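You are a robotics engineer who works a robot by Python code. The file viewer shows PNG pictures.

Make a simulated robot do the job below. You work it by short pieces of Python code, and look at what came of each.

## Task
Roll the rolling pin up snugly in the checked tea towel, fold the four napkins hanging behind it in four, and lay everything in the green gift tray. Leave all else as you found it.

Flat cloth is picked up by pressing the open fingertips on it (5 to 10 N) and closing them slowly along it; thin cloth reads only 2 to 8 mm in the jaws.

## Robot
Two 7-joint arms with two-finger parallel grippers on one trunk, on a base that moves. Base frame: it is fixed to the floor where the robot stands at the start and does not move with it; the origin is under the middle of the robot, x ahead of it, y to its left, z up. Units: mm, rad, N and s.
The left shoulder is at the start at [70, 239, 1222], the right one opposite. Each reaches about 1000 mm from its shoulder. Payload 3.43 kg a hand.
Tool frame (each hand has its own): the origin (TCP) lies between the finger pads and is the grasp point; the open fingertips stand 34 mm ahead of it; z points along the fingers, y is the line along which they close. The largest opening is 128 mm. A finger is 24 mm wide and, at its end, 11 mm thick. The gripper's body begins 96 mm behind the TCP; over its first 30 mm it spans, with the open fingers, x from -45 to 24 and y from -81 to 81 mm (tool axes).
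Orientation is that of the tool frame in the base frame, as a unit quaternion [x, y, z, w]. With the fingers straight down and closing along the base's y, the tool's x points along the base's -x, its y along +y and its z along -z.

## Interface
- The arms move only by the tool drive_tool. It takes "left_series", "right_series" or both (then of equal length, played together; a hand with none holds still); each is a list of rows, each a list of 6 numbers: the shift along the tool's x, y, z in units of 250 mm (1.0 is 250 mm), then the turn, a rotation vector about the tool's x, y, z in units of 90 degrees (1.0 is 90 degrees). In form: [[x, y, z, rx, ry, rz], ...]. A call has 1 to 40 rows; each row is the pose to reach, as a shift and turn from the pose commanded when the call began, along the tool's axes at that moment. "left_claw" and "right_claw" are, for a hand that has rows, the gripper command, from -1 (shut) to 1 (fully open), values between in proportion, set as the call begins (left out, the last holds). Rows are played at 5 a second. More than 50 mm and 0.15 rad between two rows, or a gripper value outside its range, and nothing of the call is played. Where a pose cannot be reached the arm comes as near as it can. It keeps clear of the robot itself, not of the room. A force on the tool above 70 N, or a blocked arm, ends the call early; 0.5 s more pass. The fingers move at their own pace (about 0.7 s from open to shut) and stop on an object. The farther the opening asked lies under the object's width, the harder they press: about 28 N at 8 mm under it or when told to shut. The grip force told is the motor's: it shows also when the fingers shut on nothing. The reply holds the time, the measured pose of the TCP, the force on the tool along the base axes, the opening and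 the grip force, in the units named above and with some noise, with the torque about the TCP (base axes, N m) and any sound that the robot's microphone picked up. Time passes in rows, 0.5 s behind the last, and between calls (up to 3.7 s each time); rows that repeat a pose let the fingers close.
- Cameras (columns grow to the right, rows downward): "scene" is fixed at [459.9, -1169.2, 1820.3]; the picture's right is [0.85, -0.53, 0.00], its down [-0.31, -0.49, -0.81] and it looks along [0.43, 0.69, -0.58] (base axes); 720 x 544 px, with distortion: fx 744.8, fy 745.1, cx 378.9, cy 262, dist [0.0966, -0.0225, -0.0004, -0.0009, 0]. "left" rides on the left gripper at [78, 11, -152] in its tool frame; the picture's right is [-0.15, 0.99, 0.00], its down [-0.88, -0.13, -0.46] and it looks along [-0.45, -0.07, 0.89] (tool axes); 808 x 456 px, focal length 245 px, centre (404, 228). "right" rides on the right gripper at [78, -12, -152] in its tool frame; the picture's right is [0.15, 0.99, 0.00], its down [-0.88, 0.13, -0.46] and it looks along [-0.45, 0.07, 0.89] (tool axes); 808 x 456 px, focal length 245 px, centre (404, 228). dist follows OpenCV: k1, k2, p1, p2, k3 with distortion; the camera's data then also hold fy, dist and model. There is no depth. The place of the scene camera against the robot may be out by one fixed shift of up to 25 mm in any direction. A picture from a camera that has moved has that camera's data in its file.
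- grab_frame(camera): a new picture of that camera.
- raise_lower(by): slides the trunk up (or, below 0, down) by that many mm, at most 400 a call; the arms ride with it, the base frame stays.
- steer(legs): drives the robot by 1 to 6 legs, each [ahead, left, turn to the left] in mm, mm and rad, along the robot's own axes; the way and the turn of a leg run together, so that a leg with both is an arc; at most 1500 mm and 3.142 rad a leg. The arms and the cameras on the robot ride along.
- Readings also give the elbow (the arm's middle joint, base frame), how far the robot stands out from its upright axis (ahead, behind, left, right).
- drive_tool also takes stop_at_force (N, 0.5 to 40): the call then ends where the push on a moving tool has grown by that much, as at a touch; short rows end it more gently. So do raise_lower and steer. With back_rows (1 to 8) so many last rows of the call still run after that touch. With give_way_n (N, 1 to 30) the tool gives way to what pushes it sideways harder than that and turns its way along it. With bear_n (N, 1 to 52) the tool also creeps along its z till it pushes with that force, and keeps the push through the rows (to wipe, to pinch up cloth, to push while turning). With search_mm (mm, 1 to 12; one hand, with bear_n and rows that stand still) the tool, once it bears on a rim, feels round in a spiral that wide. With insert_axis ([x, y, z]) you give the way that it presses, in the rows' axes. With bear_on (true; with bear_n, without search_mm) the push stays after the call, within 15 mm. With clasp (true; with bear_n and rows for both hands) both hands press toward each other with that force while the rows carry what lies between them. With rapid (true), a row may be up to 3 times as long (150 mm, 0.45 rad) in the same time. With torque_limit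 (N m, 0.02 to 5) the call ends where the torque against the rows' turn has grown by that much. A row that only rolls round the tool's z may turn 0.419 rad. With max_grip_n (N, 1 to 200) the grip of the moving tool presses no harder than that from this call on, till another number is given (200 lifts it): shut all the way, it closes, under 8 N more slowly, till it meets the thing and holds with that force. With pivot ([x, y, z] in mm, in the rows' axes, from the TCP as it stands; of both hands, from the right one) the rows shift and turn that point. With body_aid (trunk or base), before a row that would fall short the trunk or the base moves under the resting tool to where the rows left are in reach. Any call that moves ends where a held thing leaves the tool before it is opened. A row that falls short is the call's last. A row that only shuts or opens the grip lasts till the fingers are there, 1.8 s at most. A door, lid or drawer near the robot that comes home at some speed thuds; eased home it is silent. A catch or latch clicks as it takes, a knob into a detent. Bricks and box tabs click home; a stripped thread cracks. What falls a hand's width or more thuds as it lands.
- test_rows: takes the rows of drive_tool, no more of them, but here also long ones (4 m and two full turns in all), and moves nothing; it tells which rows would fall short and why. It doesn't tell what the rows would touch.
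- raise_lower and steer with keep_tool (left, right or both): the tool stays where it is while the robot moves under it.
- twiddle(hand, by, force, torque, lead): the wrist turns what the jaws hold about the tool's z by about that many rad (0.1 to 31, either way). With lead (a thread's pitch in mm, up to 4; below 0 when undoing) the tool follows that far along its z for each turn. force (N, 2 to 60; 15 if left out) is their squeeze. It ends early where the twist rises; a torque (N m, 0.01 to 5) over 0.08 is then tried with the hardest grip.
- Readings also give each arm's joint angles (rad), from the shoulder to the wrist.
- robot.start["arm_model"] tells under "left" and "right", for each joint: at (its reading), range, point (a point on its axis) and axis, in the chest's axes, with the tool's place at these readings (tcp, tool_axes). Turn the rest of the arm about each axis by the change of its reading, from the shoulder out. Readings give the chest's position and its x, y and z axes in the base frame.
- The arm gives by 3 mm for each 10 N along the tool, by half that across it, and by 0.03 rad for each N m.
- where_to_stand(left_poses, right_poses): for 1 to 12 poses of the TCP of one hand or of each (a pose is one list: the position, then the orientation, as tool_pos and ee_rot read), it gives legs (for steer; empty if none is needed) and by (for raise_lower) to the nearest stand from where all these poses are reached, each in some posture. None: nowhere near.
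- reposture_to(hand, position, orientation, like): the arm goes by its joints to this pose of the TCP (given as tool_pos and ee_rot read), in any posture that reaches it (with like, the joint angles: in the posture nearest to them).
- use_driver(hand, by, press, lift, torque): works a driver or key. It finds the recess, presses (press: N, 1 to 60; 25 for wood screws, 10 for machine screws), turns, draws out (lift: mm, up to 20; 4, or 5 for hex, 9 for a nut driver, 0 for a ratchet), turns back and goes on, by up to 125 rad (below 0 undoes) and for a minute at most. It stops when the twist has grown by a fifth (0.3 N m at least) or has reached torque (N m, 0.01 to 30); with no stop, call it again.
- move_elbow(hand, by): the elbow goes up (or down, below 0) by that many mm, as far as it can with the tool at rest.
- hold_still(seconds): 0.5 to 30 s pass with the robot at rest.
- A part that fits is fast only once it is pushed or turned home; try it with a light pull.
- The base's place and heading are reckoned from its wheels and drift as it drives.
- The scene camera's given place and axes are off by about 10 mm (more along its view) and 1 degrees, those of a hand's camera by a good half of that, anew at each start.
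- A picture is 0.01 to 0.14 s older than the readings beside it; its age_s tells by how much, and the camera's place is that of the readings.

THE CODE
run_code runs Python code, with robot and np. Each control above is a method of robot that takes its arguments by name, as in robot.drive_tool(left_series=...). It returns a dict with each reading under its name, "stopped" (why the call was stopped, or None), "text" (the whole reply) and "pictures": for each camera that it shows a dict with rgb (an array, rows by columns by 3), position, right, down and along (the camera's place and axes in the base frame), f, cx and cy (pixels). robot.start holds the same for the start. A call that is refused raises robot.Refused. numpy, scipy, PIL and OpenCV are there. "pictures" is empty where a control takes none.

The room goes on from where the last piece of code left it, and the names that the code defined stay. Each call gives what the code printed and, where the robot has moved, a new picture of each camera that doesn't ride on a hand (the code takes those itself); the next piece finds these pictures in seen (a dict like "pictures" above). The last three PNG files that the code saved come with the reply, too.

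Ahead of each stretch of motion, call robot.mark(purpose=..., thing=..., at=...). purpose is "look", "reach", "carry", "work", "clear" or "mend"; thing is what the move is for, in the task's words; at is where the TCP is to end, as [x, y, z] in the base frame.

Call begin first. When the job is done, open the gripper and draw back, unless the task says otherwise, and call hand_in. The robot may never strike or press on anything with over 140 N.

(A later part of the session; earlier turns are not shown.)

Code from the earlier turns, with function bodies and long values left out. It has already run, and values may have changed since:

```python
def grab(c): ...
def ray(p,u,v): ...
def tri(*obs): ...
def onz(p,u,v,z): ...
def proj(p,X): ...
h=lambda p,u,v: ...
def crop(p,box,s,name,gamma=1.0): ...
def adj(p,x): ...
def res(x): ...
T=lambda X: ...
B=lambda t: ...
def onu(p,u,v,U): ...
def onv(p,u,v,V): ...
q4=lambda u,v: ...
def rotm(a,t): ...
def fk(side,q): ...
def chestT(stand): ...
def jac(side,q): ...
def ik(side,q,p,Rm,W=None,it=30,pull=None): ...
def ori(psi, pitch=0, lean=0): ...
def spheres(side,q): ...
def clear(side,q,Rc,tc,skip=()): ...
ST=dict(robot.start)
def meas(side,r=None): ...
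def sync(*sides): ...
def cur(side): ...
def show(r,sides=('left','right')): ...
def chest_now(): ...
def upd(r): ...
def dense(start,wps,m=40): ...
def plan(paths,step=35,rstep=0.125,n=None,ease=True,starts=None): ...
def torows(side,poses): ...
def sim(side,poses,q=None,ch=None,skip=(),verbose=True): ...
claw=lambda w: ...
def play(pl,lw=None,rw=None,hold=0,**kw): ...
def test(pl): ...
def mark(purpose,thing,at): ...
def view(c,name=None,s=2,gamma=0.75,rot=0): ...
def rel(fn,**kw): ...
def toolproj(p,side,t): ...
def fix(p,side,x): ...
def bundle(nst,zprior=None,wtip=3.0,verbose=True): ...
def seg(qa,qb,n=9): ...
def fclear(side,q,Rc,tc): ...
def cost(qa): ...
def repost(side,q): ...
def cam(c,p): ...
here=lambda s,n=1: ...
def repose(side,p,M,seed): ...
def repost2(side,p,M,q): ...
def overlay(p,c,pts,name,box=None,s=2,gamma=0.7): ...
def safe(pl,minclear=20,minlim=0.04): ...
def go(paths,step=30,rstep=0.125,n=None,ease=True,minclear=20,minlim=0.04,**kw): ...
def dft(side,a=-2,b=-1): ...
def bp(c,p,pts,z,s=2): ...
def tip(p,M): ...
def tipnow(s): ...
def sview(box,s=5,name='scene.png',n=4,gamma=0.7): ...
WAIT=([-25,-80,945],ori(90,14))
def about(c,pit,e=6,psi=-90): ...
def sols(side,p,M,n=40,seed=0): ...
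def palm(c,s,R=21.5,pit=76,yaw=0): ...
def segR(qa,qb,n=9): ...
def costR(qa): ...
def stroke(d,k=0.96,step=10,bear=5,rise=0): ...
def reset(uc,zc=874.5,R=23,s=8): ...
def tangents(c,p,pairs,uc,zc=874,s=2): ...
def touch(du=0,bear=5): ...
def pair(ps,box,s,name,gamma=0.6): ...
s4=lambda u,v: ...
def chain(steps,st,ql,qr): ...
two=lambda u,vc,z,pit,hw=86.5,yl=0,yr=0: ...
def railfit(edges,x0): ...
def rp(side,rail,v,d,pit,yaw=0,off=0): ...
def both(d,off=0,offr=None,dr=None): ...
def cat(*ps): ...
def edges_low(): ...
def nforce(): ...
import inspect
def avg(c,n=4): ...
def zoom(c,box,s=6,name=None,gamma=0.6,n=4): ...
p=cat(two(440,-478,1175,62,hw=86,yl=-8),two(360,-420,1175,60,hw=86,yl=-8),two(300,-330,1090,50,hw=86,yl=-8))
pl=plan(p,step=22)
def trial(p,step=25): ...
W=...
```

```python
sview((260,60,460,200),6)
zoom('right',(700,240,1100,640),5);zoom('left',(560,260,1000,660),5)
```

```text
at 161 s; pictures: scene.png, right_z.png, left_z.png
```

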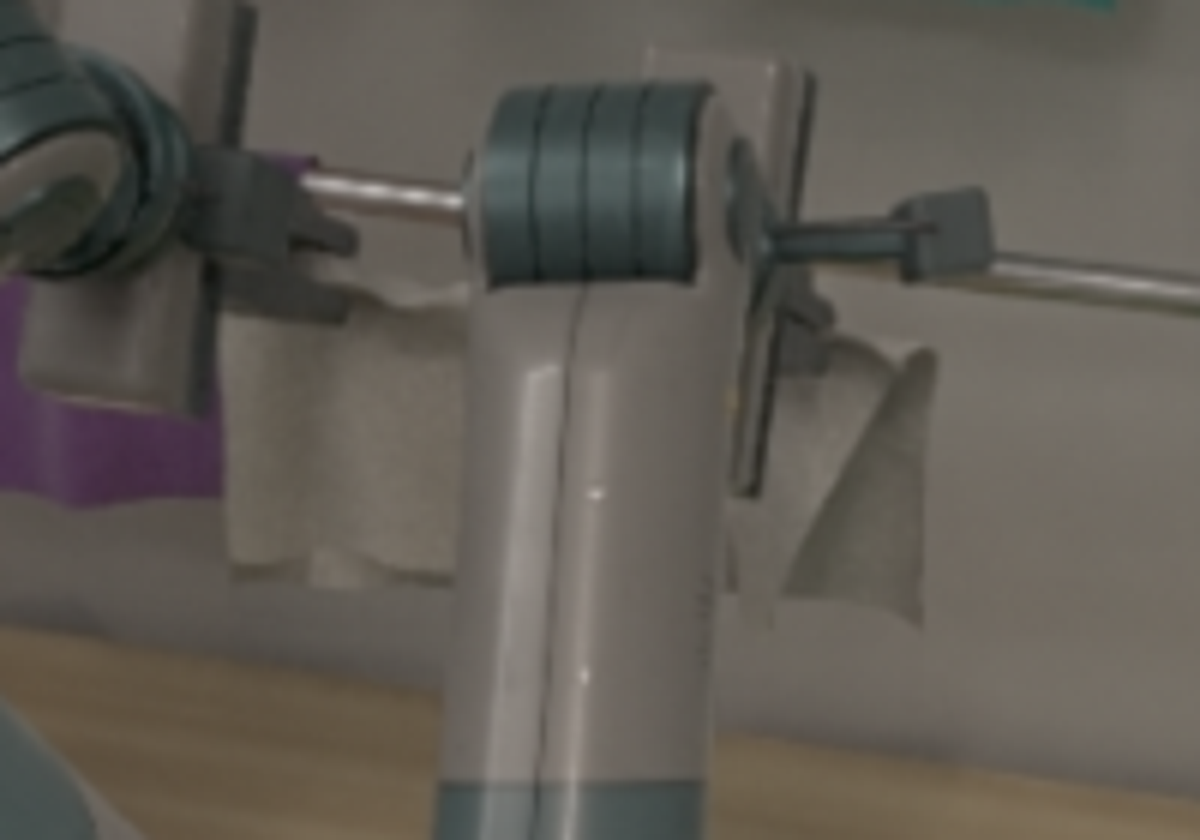

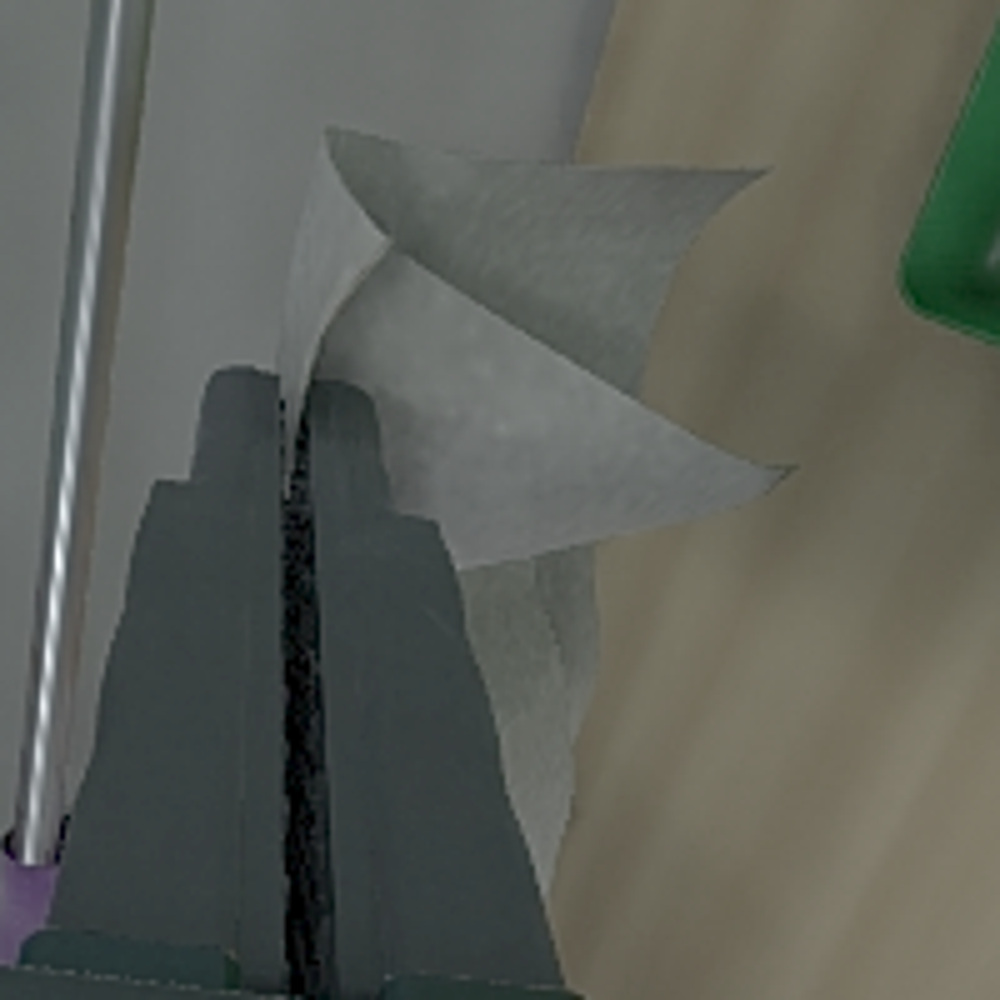

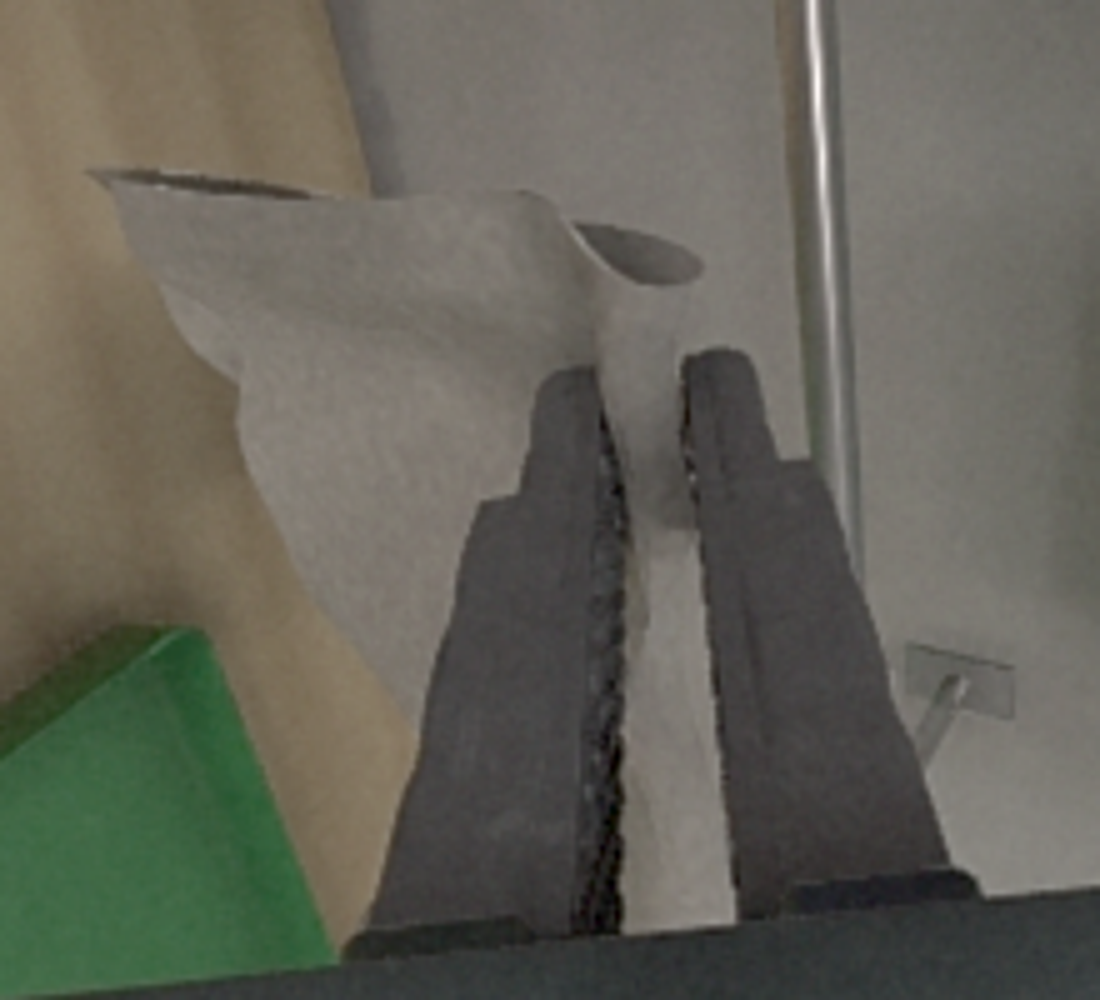

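```python
W2=[two(290,-385,1085,44,hw=85,yl=-2),two(285,-290,1003,30,hw=85,yl=0)]
ok=safe(plan(cat(*W2),step=22))
r=go(cat(*W2),step=22)
sview((130,120,420,330),4);view('left');view('right')
```

```text
sim left 12 q [ 0.35  0.   -0.45  1.88 -0.17 -1.78 -0.96] elb [ -66.   -7. 1067.] err 0.0 lim 0.23 (19, 'up', 'shA')
 sim right 12 q [ 0.44  0.04 -0.48  1.76  0.1  -1.63 -1.28] elb [-137. -470. 1084.] err 0.0 lim 0.37 (110, 'up', 'counter')
 sim left 12 q [ 0.35  0.   -0.45  1.88 -0.17 -1.78 -0.96] elb [ -66.   -7. 1067.] err 0.0 lim 0.23 (19, 'up', 'shA')
 sim right 12 q [ 0.44  0.04 -0.48  1.76  0.1  -1.63 -1.28] elb [-137. -470. 1084.] err 0.0 lim 0.37 (110, 'up', 'counter')
Traceback (most recent call last):
  File "code82", line 3, in <module>
    r=go(cat(*W2),step=22)
  File "code31", line 16, in go
    if not safe(pl,minclear,minlim):raise Exception('not safe, nothing moved')
                                    ^^^^^^^^^^^^^^^^^^^^^^^^^^^^^^^^^^^^^^^^^^
Exception: not safe, nothing moved
at 161 s; pictures: scene
```

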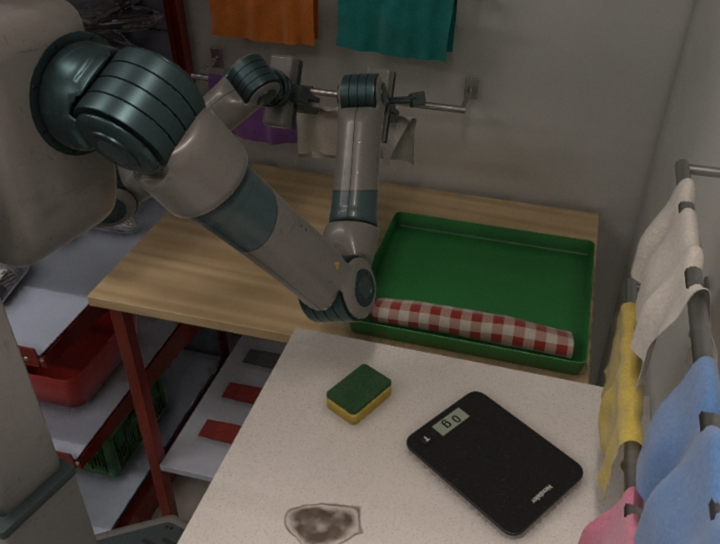

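```python
for u0,pit,yl in [(250,33,0),(250,33,6),(240,30,6),(255,38,5)]:
    W2=[two(275,-390,1085,46,hw=85,yl=yl/2-1),two(u0,-295,1003,pit,hw=85,yl=yl)]
    print(u0,pit,yl);safe(plan(cat(*W2),step=22))
    safe(plan(cat(*W2,two(u0-140,-295,860,45,hw=85,yl=yl)),step=22))
```

```text
250 33 0
 sim left 13 q [ 0.27  0.01 -0.52  1.98 -0.25 -1.78 -0.92] elb [ -96.    0. 1055.] err 0.0 lim 0.23 (43, 'up', 'shA')
 sim right 13 q [ 0.34  0.07 -0.48  1.91  0.07 -1.62 -1.28] elb [-177. -476. 1066.] err 0.0 lim 0.38 (93, 'up', 'counter')
 sim left 22 q [-0.14  0.1  -0.76  1.9  -0.69 -1.29 -0.54] elb [-266.   72. 1032.] err 0.0 lim 0.23 (43, 'up', 'shA')
 sim right 22 q [-0.17  0.23 -0.52  1.96 -0.18 -0.97 -1.15] elb [-400. -491. 1039.] err 0.0 lim 0.39 (50, 'body', 'table')
250 33 6
 sim left 13 q [ 0.3  -0.03 -0.56  1.92 -0.36 -1.84 -0.91] elb [ -90.  -19. 1059.] err 0.0 lim 0.17 (47, 'up', 'shA')
 sim right 13 q [ 0.34  0.07 -0.48  1.91  0.07 -1.62 -1.28] elb [-177. -476. 1066.] err 0.0 lim 0.38 (93, 'up', 'counter')
 sim left 22 q [-0.09  0.07 -0.82  1.84 -0.75 -1.42 -0.49] elb [-250.   53. 1030.] err 0.0 lim 0.18 (48, 'up', 'shA')
 sim right 22 q [-0.17  0.23 -0.52  1.96 -0.18 -0.97 -1.15] elb [-400. -491. 1039.] err 0.0 lim 0.39 (50, 'body', 'table')
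240 30 6
 sim left 13 q [ 0.31 -0.05 -0.54  1.93 -0.34 -1.89 -0.93] elb [ -90.  -25. 1061.] err 0.0 lim 0.12 (50, 'up', 'shA')
 sim right 13 q [ 0.36  0.07 -0.48  1.91  0.09 -1.69 -1.27] elb [-172. -476. 1068.] err 0.0 lim 0.32 (95, 'up', 'counter')
 sim left 22 q [-0.11  0.07 -0.83  1.85 -0.77 -1.42 -0.48] elb [-257.   55. 1031.] err 0.0 lim 0.13 (52, 'up', 'shA')
 sim right 22 q [-0.19  0.24 -0.53  1.98 -0.19 -0.96 -1.14] elb [-409. -494. 1041.] err 0.0 lim 0.32 (54, 'body', 'table')
255 38 5
 sim left 13 q [ 0.27  0.   -0.59  1.94 -0.39 -1.75 -0.86] elb [-100.   -4. 1054.] err 0.0 lim 0.23 (47, 'up', 'shA')
 sim right 13 q [ 0.3   0.08 -0.48  1.93  0.03 -1.52 -1.28] elb [-195. -476. 1059.] err 0.0 lim 0.48 (86, 'up', 'counter')
 sim left 22 q [-0.09  0.08 -0.81  1.84 -0.73 -1.4  -0.49] elb [-247.   57. 1030.] err 0.0 lim 0.23 (46, 'body', 'table')
 sim right 22 q [-0.16  0.22 -0.51  1.95 -0.18 -0.97 -1.17] elb [-396. -487. 1038.] err 0.0 lim 0.48 (48, 'body', 'table')
at 161 s; pictures: scene
```

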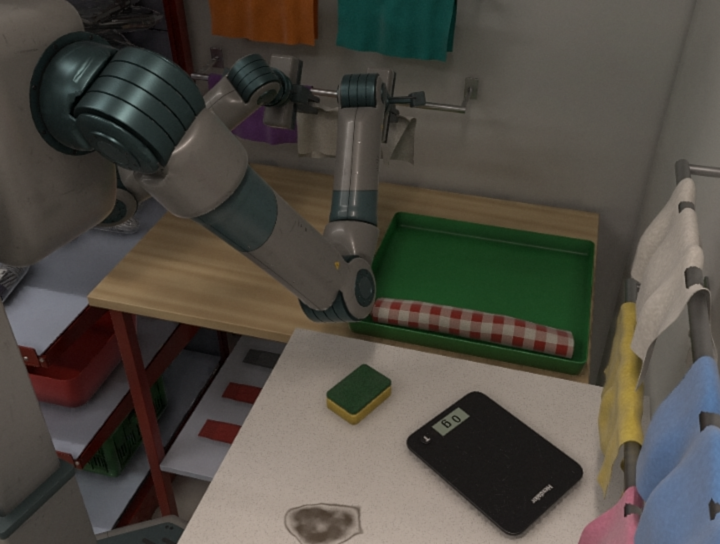

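```python
W2=[two(268,-395,1088,46,hw=85,yl=1),two(240,-295,1005,36,hw=85,yl=5)]
r=go(cat(*W2),step=22)
sview((130,120,420,330),4);view('left');view('right')
```

```text
sim left 13 q [ 0.26 -0.01 -0.59  1.97 -0.39 -1.8  -0.88] elb [-104.   -8. 1053.] err 0.0 lim 0.21 (54, 'up', 'shA')
 sim right 13 q [ 0.3   0.09 -0.48  1.96  0.04 -1.58 -1.27] elb [-197. -478. 1058.] err 0.0 lim 0.43 (85, 'up', 'counter')
t 165.4 stopped: None {}
  left p [ 219.5 -214.9 1032.4] z [ 0.58  0.09 -0.81] F [-1.4 -0.8 -0.3] w 11.0 g 16.1 elb [-106.  -10. 1052.] q [ 0.26 -0.02 -0.59  1.98 -0.4  -1.81 -0.88] (56, 'up', 'shA')
  right p [ 219.6 -380.7 1031.7] z [ 0.59 -0.   -0.81] F [ 0.2 -1.7  0.5] w 2.2 g 17.2 elb [-200. -479. 1057.] q [ 0.29  0.09 -0.48  1.98  0.04 -1.58 -1.27] (85, 'up', 'counter')
at 165 s; pictures: scene, scene.png, left.png, right.png
```

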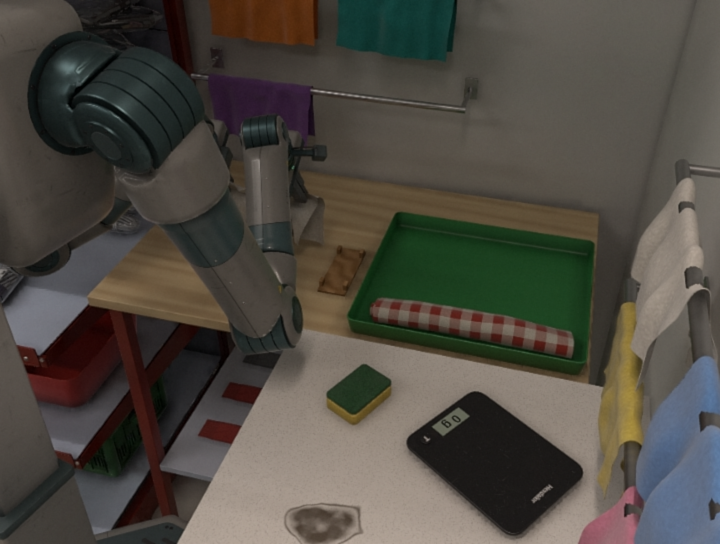

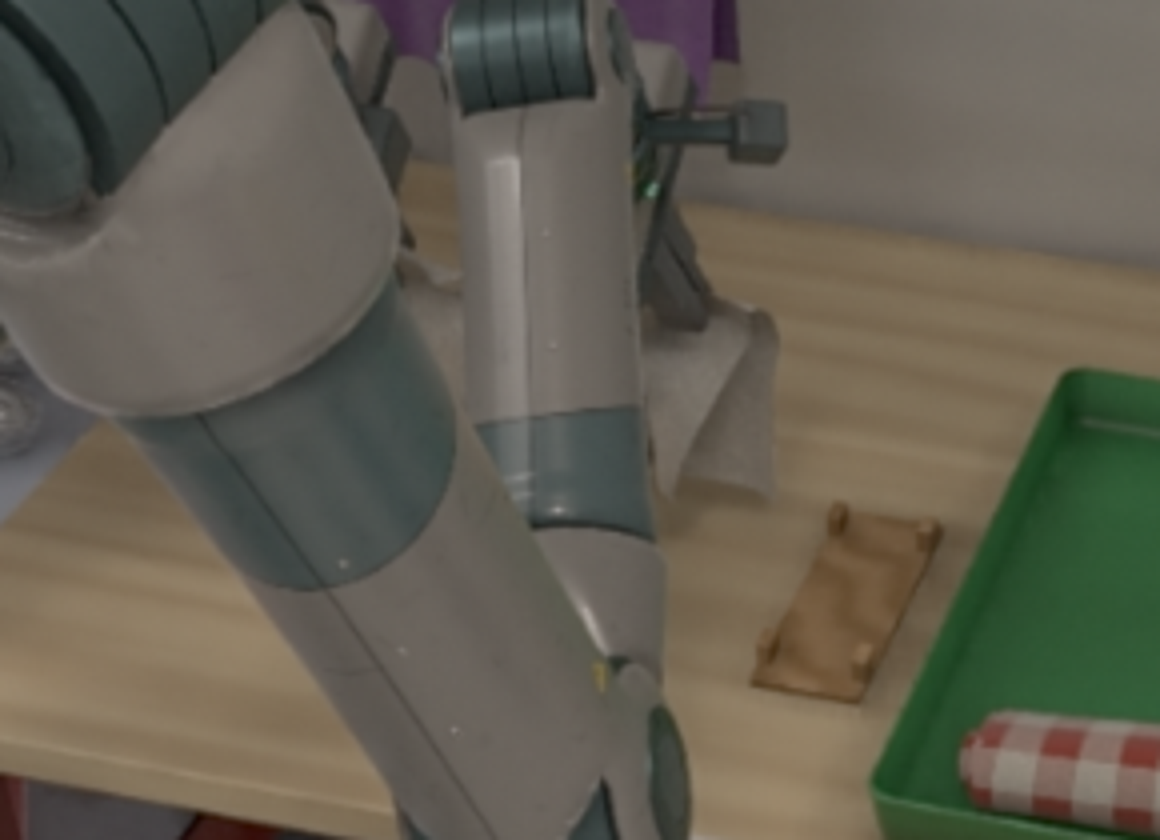

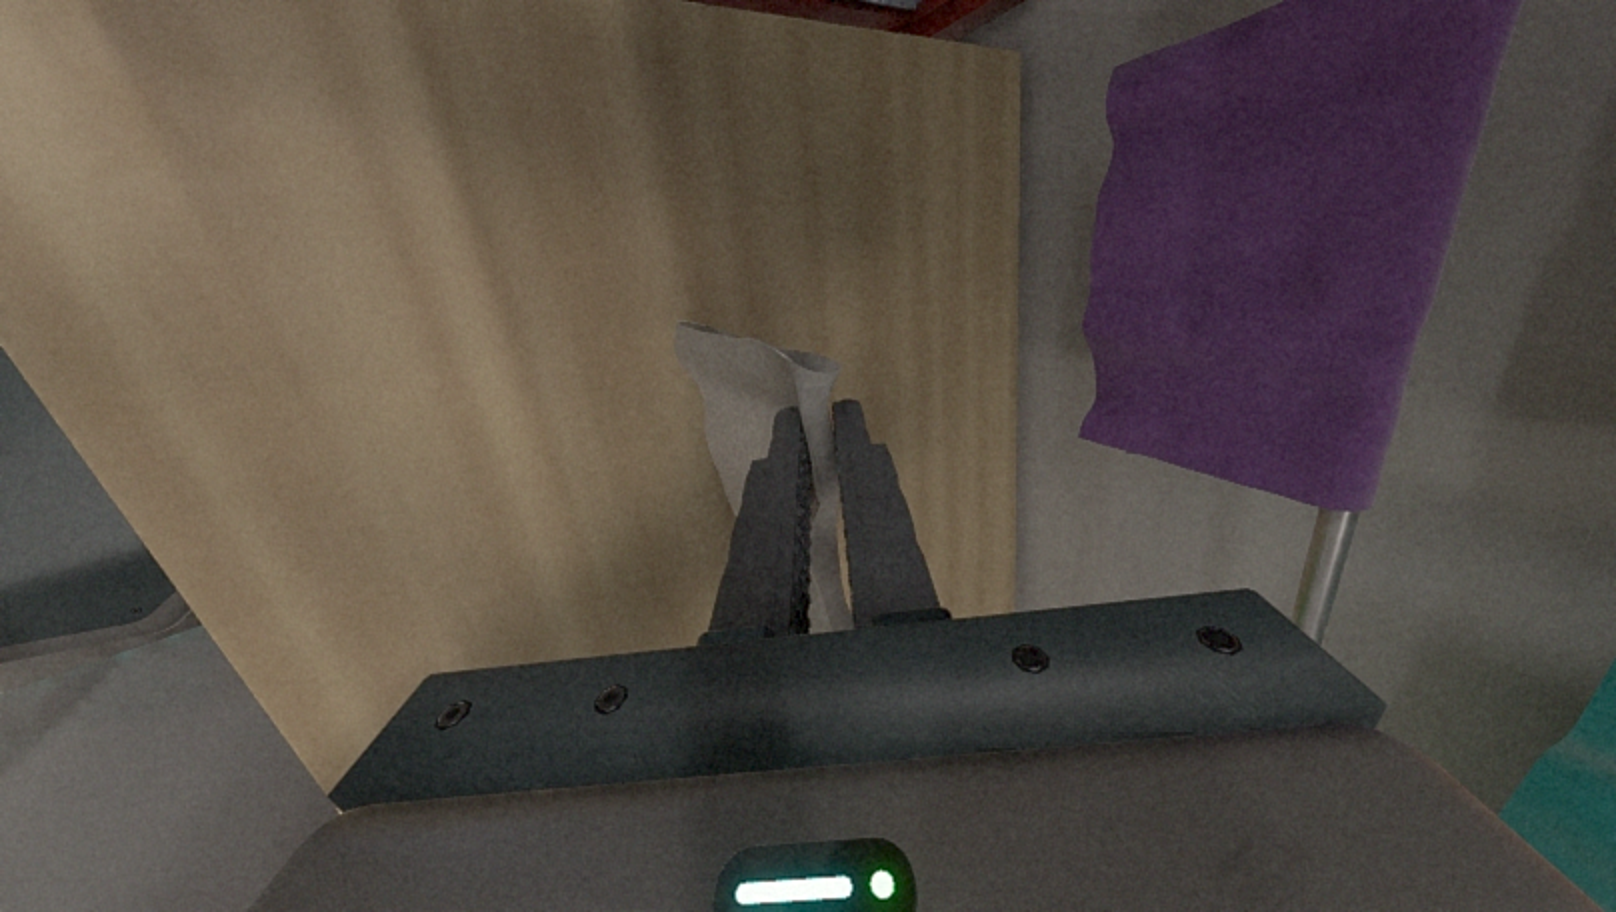

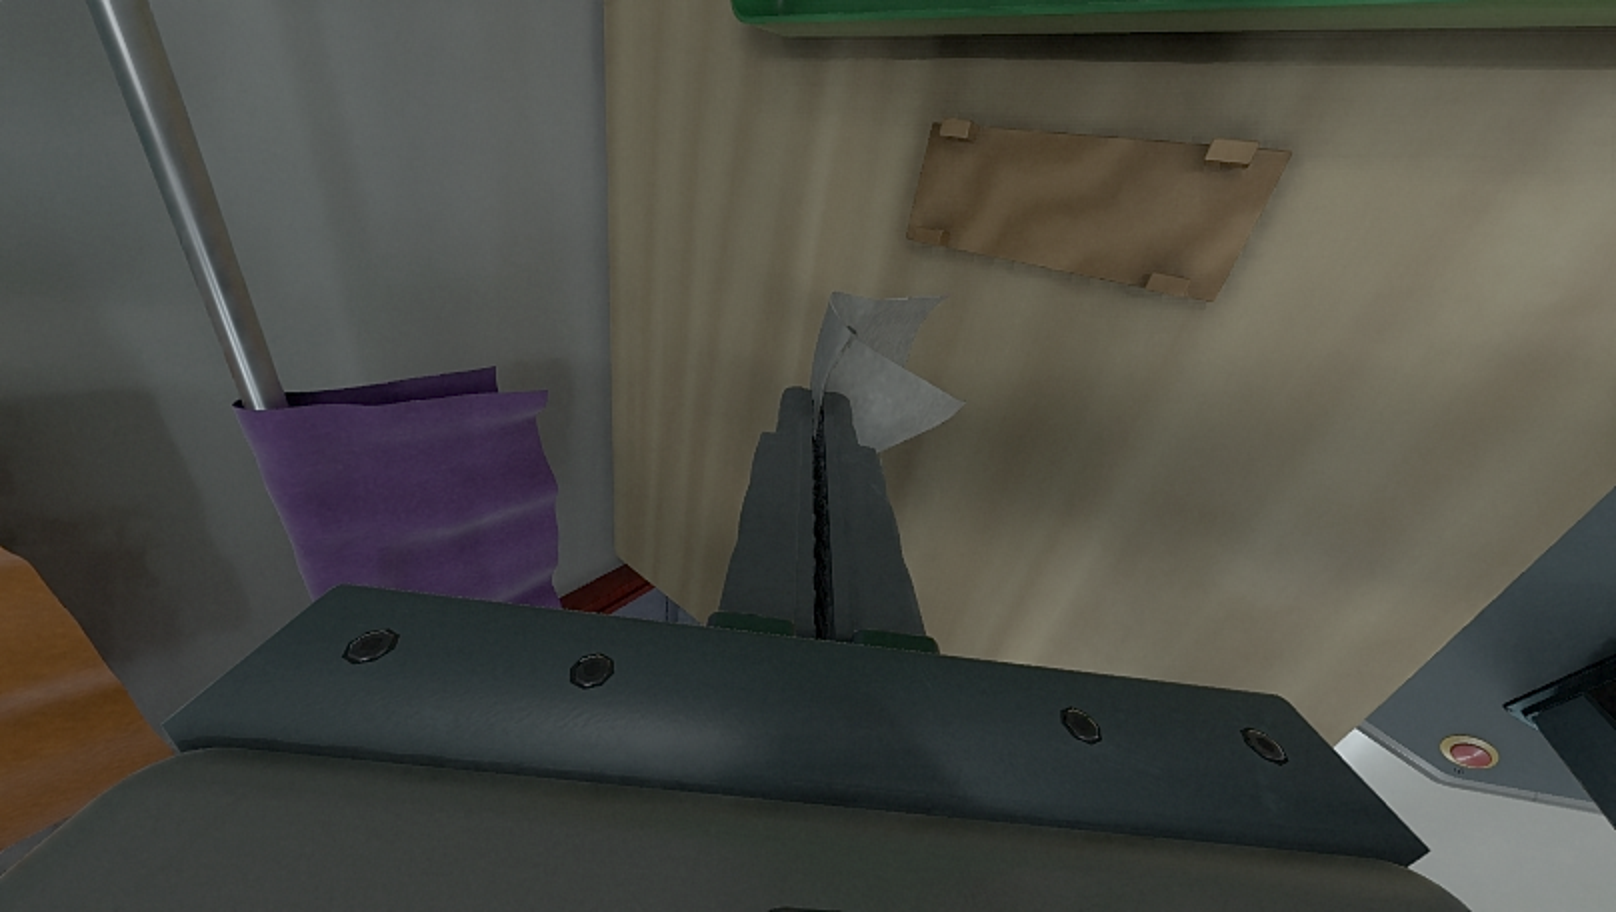

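```python
p=zoom('right',(740,240,1060,520),7)
for z in (870,880,895): print(z,bp('right',p,[(965,403),(945,296),(880,452),(908,362)],z).round(0))
p2=zoom('left',(600,270,920,560),7)
for z in (870,880): print(z,bp('left',p2,[(680,323),(740,515)],z).round(0))
```

```text
Traceback (most recent call last):
  File "code85", line 2, in <module>
    for z in (870,880,895): print(z,bp('right',p,[(965,403),(945,296),(880,452),(908,362)],z).round(0))
                                    ~~^^^^^^^^^^^^^^^^^^^^^^^^^^^^^^^^^^^^^^^^^^^^^^^^^^^^^^^
  File "code34", line 3, in bp
    q=cam(c,p);return np.array([T(onz(q,(u-(s-1)/2)/s,(v-(s-1)/2)/s,z)) for u,v in pts]).round(1)
  File "code24", line 5, in cam
    return adj(p,XB[:6]) if c=='scene' else fix(p,c,XB[6:12] if c=='left' else XB[12:18])
                                            ~~~^^^^^^^^^^^^^^^^^^^^^^^^^^^^^^^^^^^^^^^^^^
  File "code15", line 8, in fix
    P0,M=meas(side,p['st']);return adj(p,np.r_[M@x[:3],M@x[3:6]])
                   ~^^^^^^
KeyError: 'st'
at 165 s; pictures: right_z.png
```

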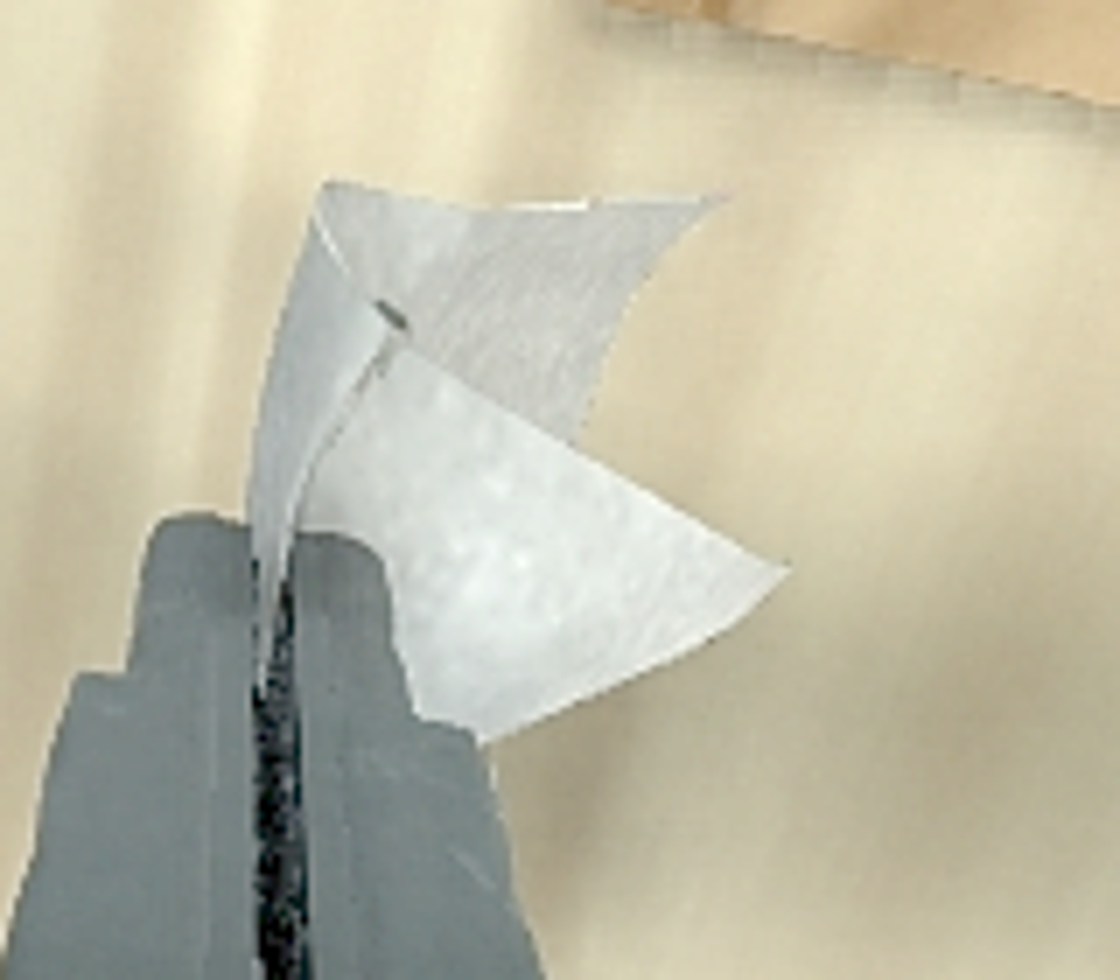

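```python
def avg(c,n=4):
    ims=[grab(c) for _ in range(n)]
    a=np.mean([i['rgb'].astype(float) for i in ims],0)
    p=dict(ims[-1]);p['rgb']=a.astype(np.uint8);return p
p=avg('right');p2=avg('left')
for z in (870,880,895): print(z,bp('right',p,[(965,403),(945,296),(880,452),(908,362)],z).round(0).tolist())
for z in (870,880): print(z,bp('left',p2,[(680,323),(740,515)],z).round(0).tolist())
```

```text
Traceback (most recent call last):
  File "code86", line 6, in <module>
    for z in (870,880,895): print(z,bp('right',p,[(965,403),(945,296),(880,452),(908,362)],z).round(0).tolist())
                                    ~~^^^^^^^^^^^^^^^^^^^^^^^^^^^^^^^^^^^^^^^^^^^^^^^^^^^^^^^
  File "code34", line 3, in bp
    q=cam(c,p);return np.array([T(onz(q,(u-(s-1)/2)/s,(v-(s-1)/2)/s,z)) for u,v in pts]).round(1)
  File "code24", line 5, in cam
    return adj(p,XB[:6]) if c=='scene' else fix(p,c,XB[6:12] if c=='left' else XB[12:18])
                                            ~~~^^^^^^^^^^^^^^^^^^^^^^^^^^^^^^^^^^^^^^^^^^
  File "code15", line 8, in fix
    P0,M=meas(side,p['st']);return adj(p,np.r_[M@x[:3],M@x[3:6]])
                   ~^^^^^^
KeyError: 'st'
at 165 s; pictures: none, as the robot has not moved
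```

```python
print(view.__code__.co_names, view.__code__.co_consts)
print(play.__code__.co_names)
p=view('right');print(type(p), p.keys() if p is not None else None)
```

```text
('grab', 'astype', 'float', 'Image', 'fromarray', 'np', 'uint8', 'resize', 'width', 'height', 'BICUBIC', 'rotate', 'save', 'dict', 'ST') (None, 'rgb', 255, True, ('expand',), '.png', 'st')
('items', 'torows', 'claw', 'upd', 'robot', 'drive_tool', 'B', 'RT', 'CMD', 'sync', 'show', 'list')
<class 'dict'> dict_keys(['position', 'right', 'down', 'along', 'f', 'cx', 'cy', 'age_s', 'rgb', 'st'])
at 165 s; pictures: right.png
```

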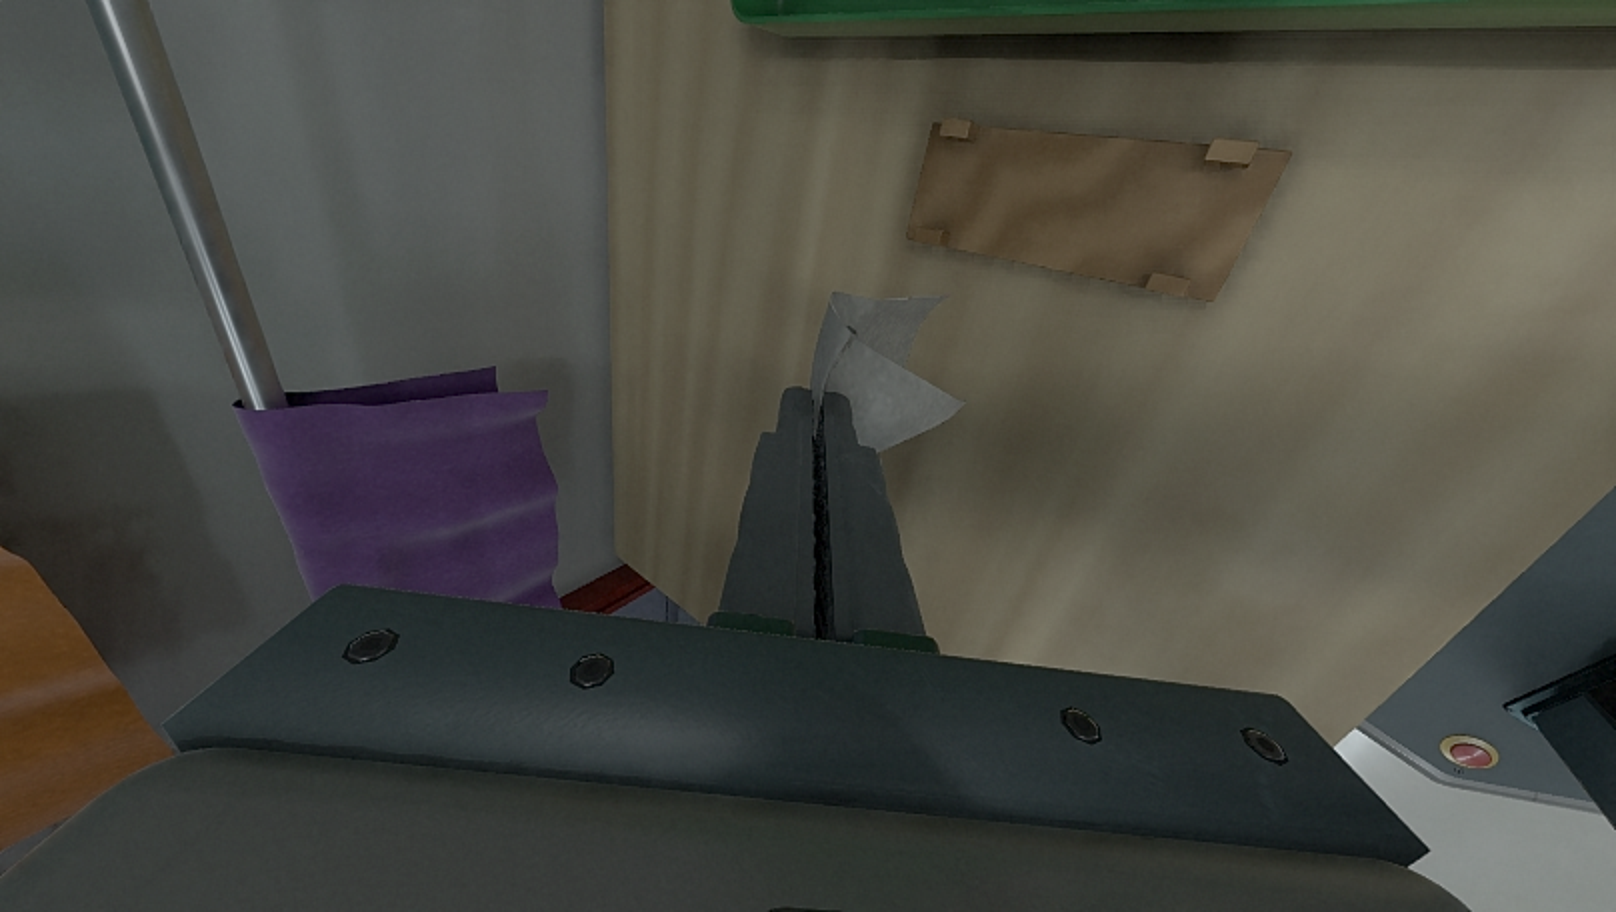

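```python
def avg(c,n=4):
    ims=[grab(c) for _ in range(n)]
    a=np.mean([i['rgb'].astype(float) for i in ims],0)
    p=dict(ims[-1]);p['rgb']=a.astype(np.uint8);p['st']=dict(ST);return p
p=avg('right');p2=avg('left');ps=avg('scene')
for z in (870,880,895): print(z,bp('right',p,[(965,403),(945,296),(880,452),(908,362)],z).round(0).tolist())
for z in (870,880): print(z,bp('left',p2,[(680,323),(740,515)],z).round(0).tolist())
for z in (870,880,895): print(z,bp('scene',ps,[(130+672/4,120+498/4),(130+773/4,120+500/4)],z,s=1).round(0).tolist())
```

```text
870 [[222.0, -364.0, 870.0], [252.0, -420.0, 870.0], [267.0, -312.0, 870.0], [264.0, -377.0, 870.0]]
880 [[219.0, -368.0, 880.0], [248.0, -421.0, 880.0], [263.0, -317.0, 880.0], [260.0, -380.0, 880.0]]
895 [[215.0, -372.0, 895.0], [242.0, -423.0, 895.0], [256.0, -324.0, 895.0], [253.0, -384.0, 895.0]]
870 [[239.0, -170.0, 870.0], [250.0, -306.0, 870.0]]
880 [[236.0, -169.0, 880.0], [246.0, -301.0, 880.0]]
870 [[255.0, -359.0, 870.0], [268.0, -413.0, 870.0]]
880 [[241.0, -364.0, 880.0], [254.0, -418.0, 880.0]]
895 [[221.0, -372.0, 895.0], [234.0, -426.0, 895.0]]
at 165 s; pictures: none, as the robot has not moved
```

```python
W3=[two(203,-274,975,38,hw=85,yl=4),two(148,-256,920,42,hw=85,yl=3),two(102,-252,876,44,hw=85,yl=2),two(72,-252,865,44,hw=85,yl=2)]
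mark('work','white napkin',W3[-1]['right'][0][0])
r=go(cat(*W3),step=14)
sview((90,150,380,360),4);view('left');view('right')
```

```text
sim left 18 q [-0.22  0.17 -0.78  2.01 -0.71 -1.35 -0.52] elb [-292.  111. 1039.] err 0.0 lim 0.22 (58, 'up', 'shA')
 sim right 18 q [-0.23  0.2  -0.6   2.03 -0.3  -1.02 -1.09] elb [-426. -471. 1041.] err 0.0 lim 0.44 (59, 'up', 'counter')
t 169.7 stopped: None {}
  left p [  46.8 -170.4  890.1] z [ 0.69  0.03 -0.72] F [-1.3 -0.3 -0.5] w 11.0 g 16.7 elb [-293.  110. 1039.] q [-0.23  0.17 -0.78  2.01 -0.71 -1.35 -0.52] (80, 'body', 'table')
  right p [  48.7 -339.   887.7] z [ 0.7   0.   -0.72] F [-0.3 -1.8  0.6] w 2.2 g 17.0 elb [-428. -472. 1042.] q [-0.24  0.21 -0.6   2.03 -0.3  -1.01 -1.09] (69, 'up', 'counter')
at 170 s; pictures: scene, scene.png, left.png, right.png
```

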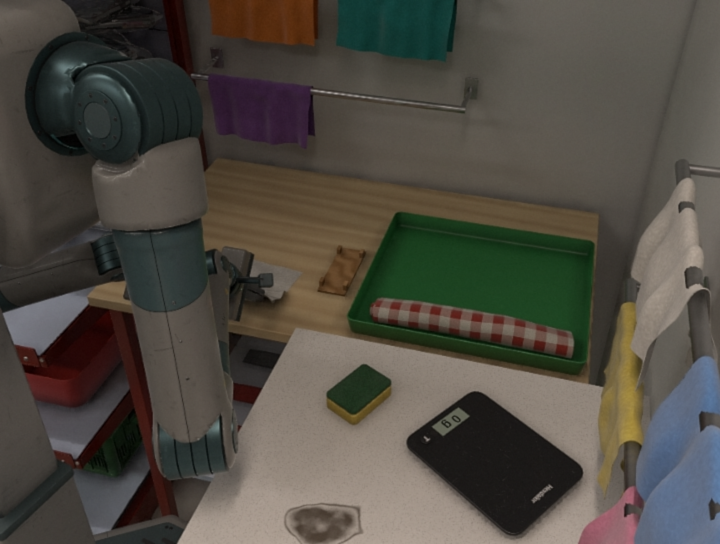

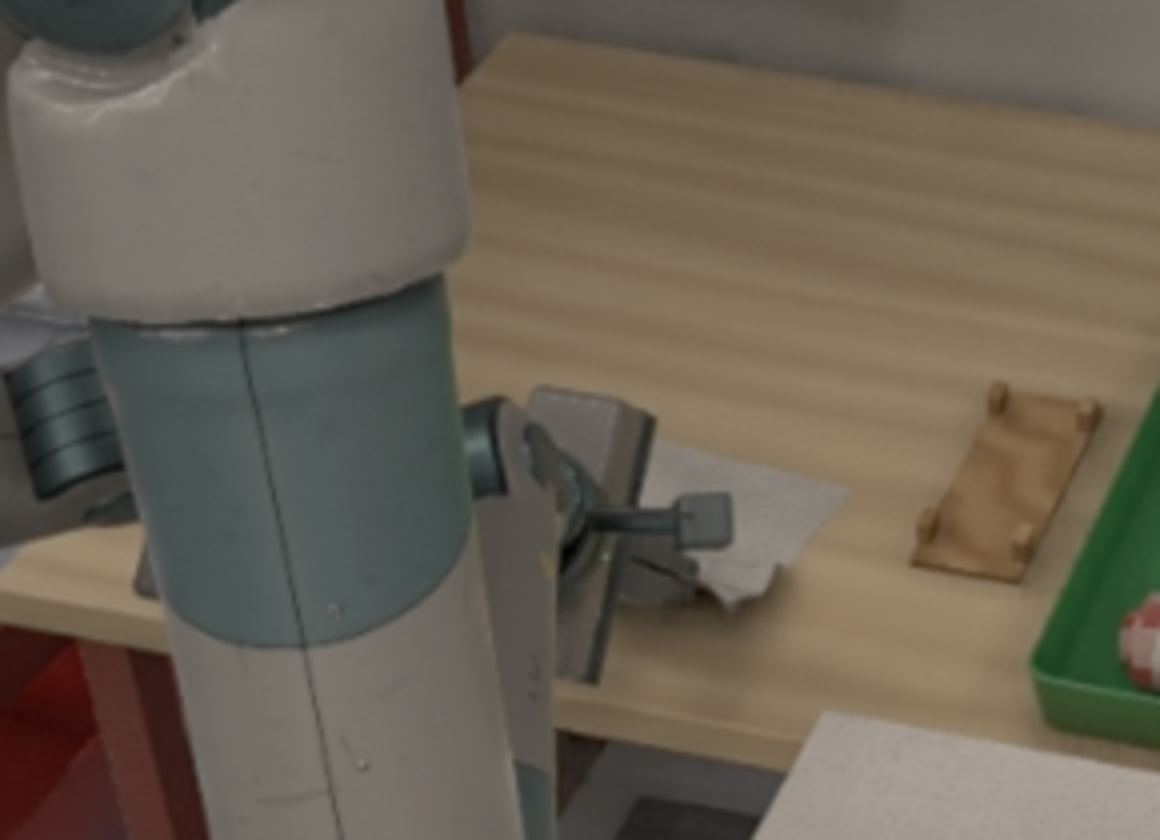

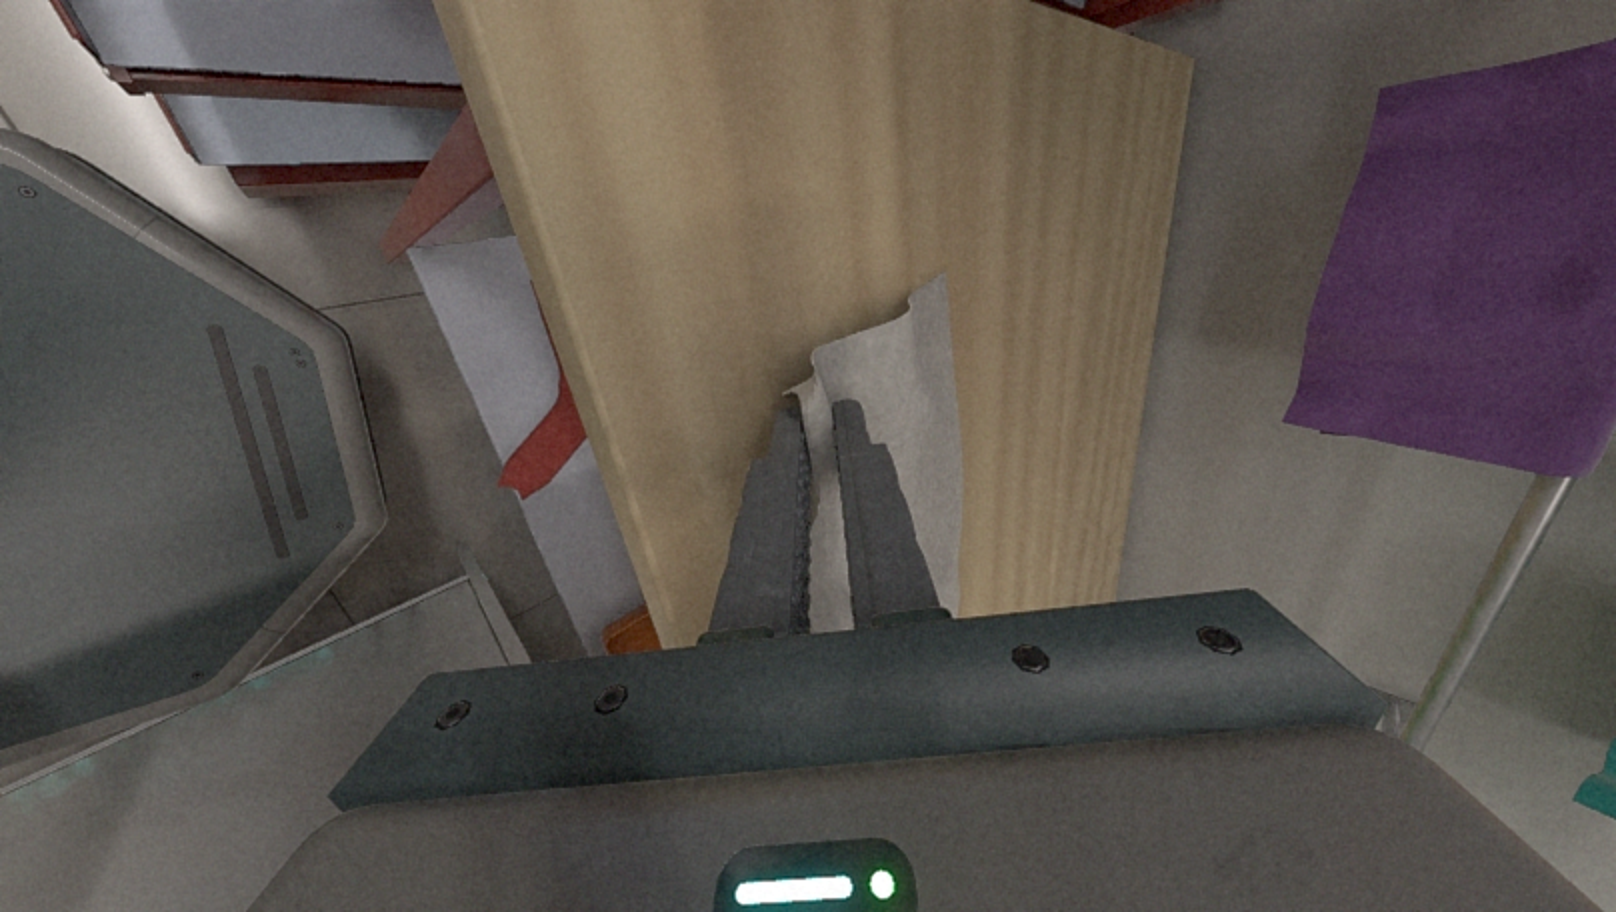

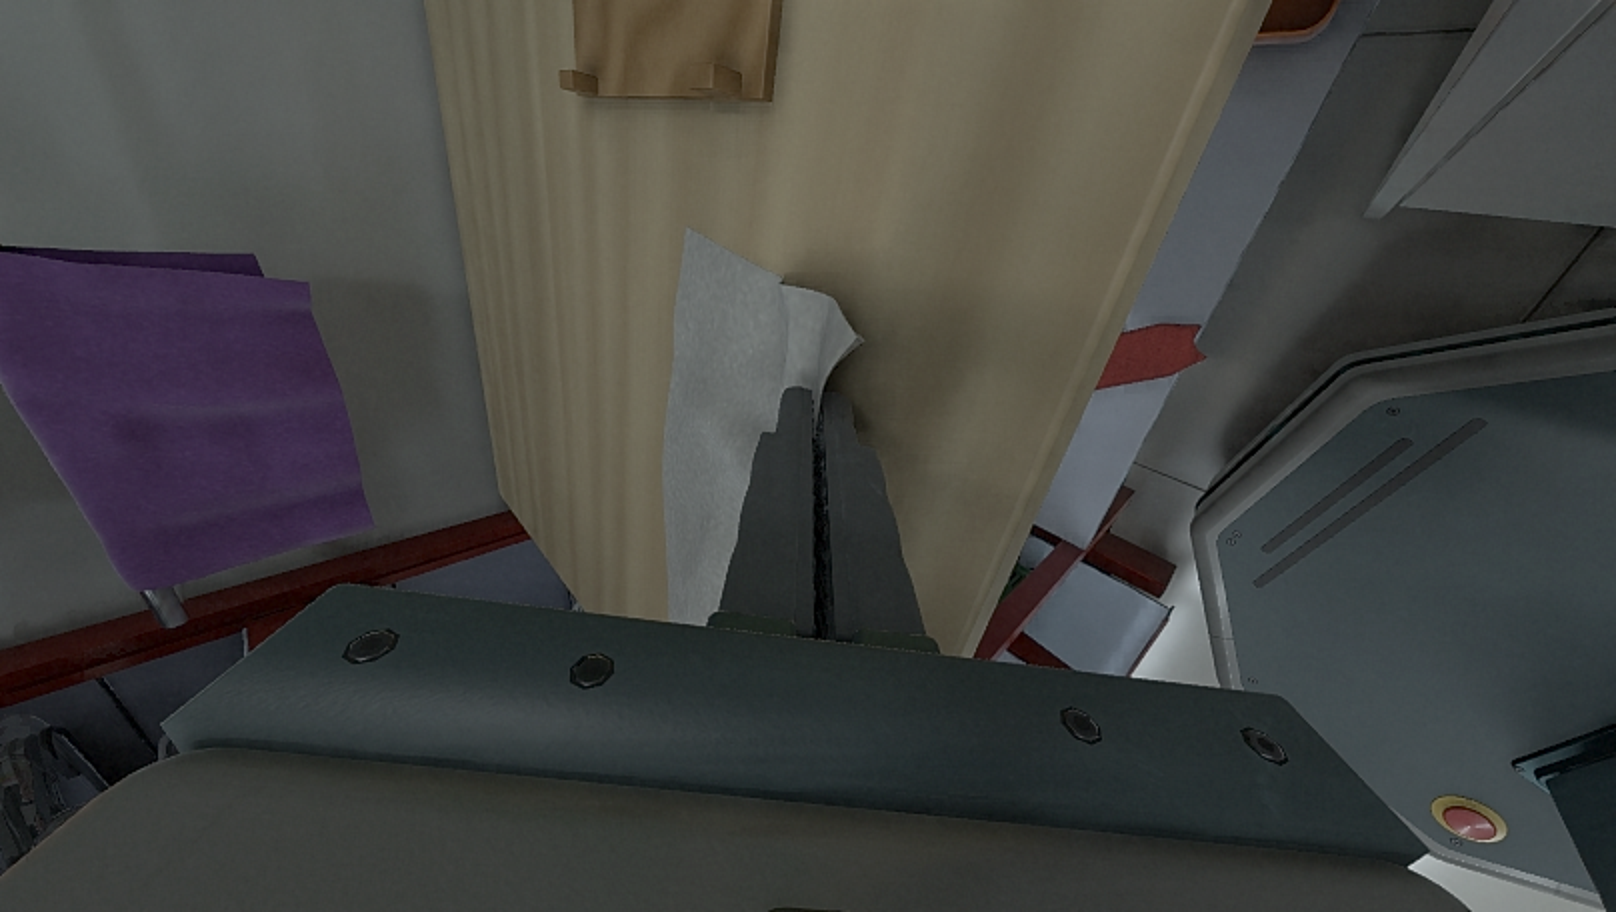

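```python
pL,ML=cur('left');pR,MR=cur('right')
print(pL,pR,WAIT[0] if 'WAIT' in globals() else None)
a={'left':[(pL-ML[:,2]*22+np.array([-6,0,4]),ML)],'right':[(pR-MR[:,2]*22+np.array([-6,0,2]),MR)]}
pl1=plan(a,step=5)
for psi in (0,-180):
    b={'left':[(pL-ML[:,2]*22+np.array([-6,0,4]),ML),(np.array([5,-130,935.]),ori(90,30)),(np.array([-25,-80,945.]),ori(90,14))],
       'right':[(pR-MR[:,2]*22+np.array([-6,0,2]),MR),(np.array([50,-345,950.]),ori(-90+(psi+90)*0.25,28)),(np.array([135,-290,985.]),ori(psi,0))]}
    print(psi);safe(plan(b,step=25))
```

```text
[  48.39600309 -168.18658289  889.44265433] [  48.3816154  -337.          889.45755321] [-25, -80, 945]
0
 sim left 17 q [-0.26  0.24 -0.53  2.4  -0.11 -1.88 -0.81] elb [-294.  150. 1046.] err 0.0 lim 0.11 (48, 'cam', 'shA')
 sim right 17 q [ 0.62  0.16 -0.95  1.73  0.63 -1.94 -2.3 ] elb [ -94. -519. 1125.] err 0.0 lim 0.07 (67, 'up', 'counter')
-180
 sim left 17 q [-0.26  0.24 -0.53  2.4  -0.11 -1.88 -0.81] elb [-294.  150. 1046.] err 0.0 lim 0.11 (48, 'cam', 'shA')
 sim right 17 q [ 0.25 -0.4  -0.2   1.73 -0.39 -2.01 -0.1 ] elb [-178. -280. 1089.] err 26.0 lim 0.0 (67, 'up', 'counter')
at 170 s; pictures: scene
```

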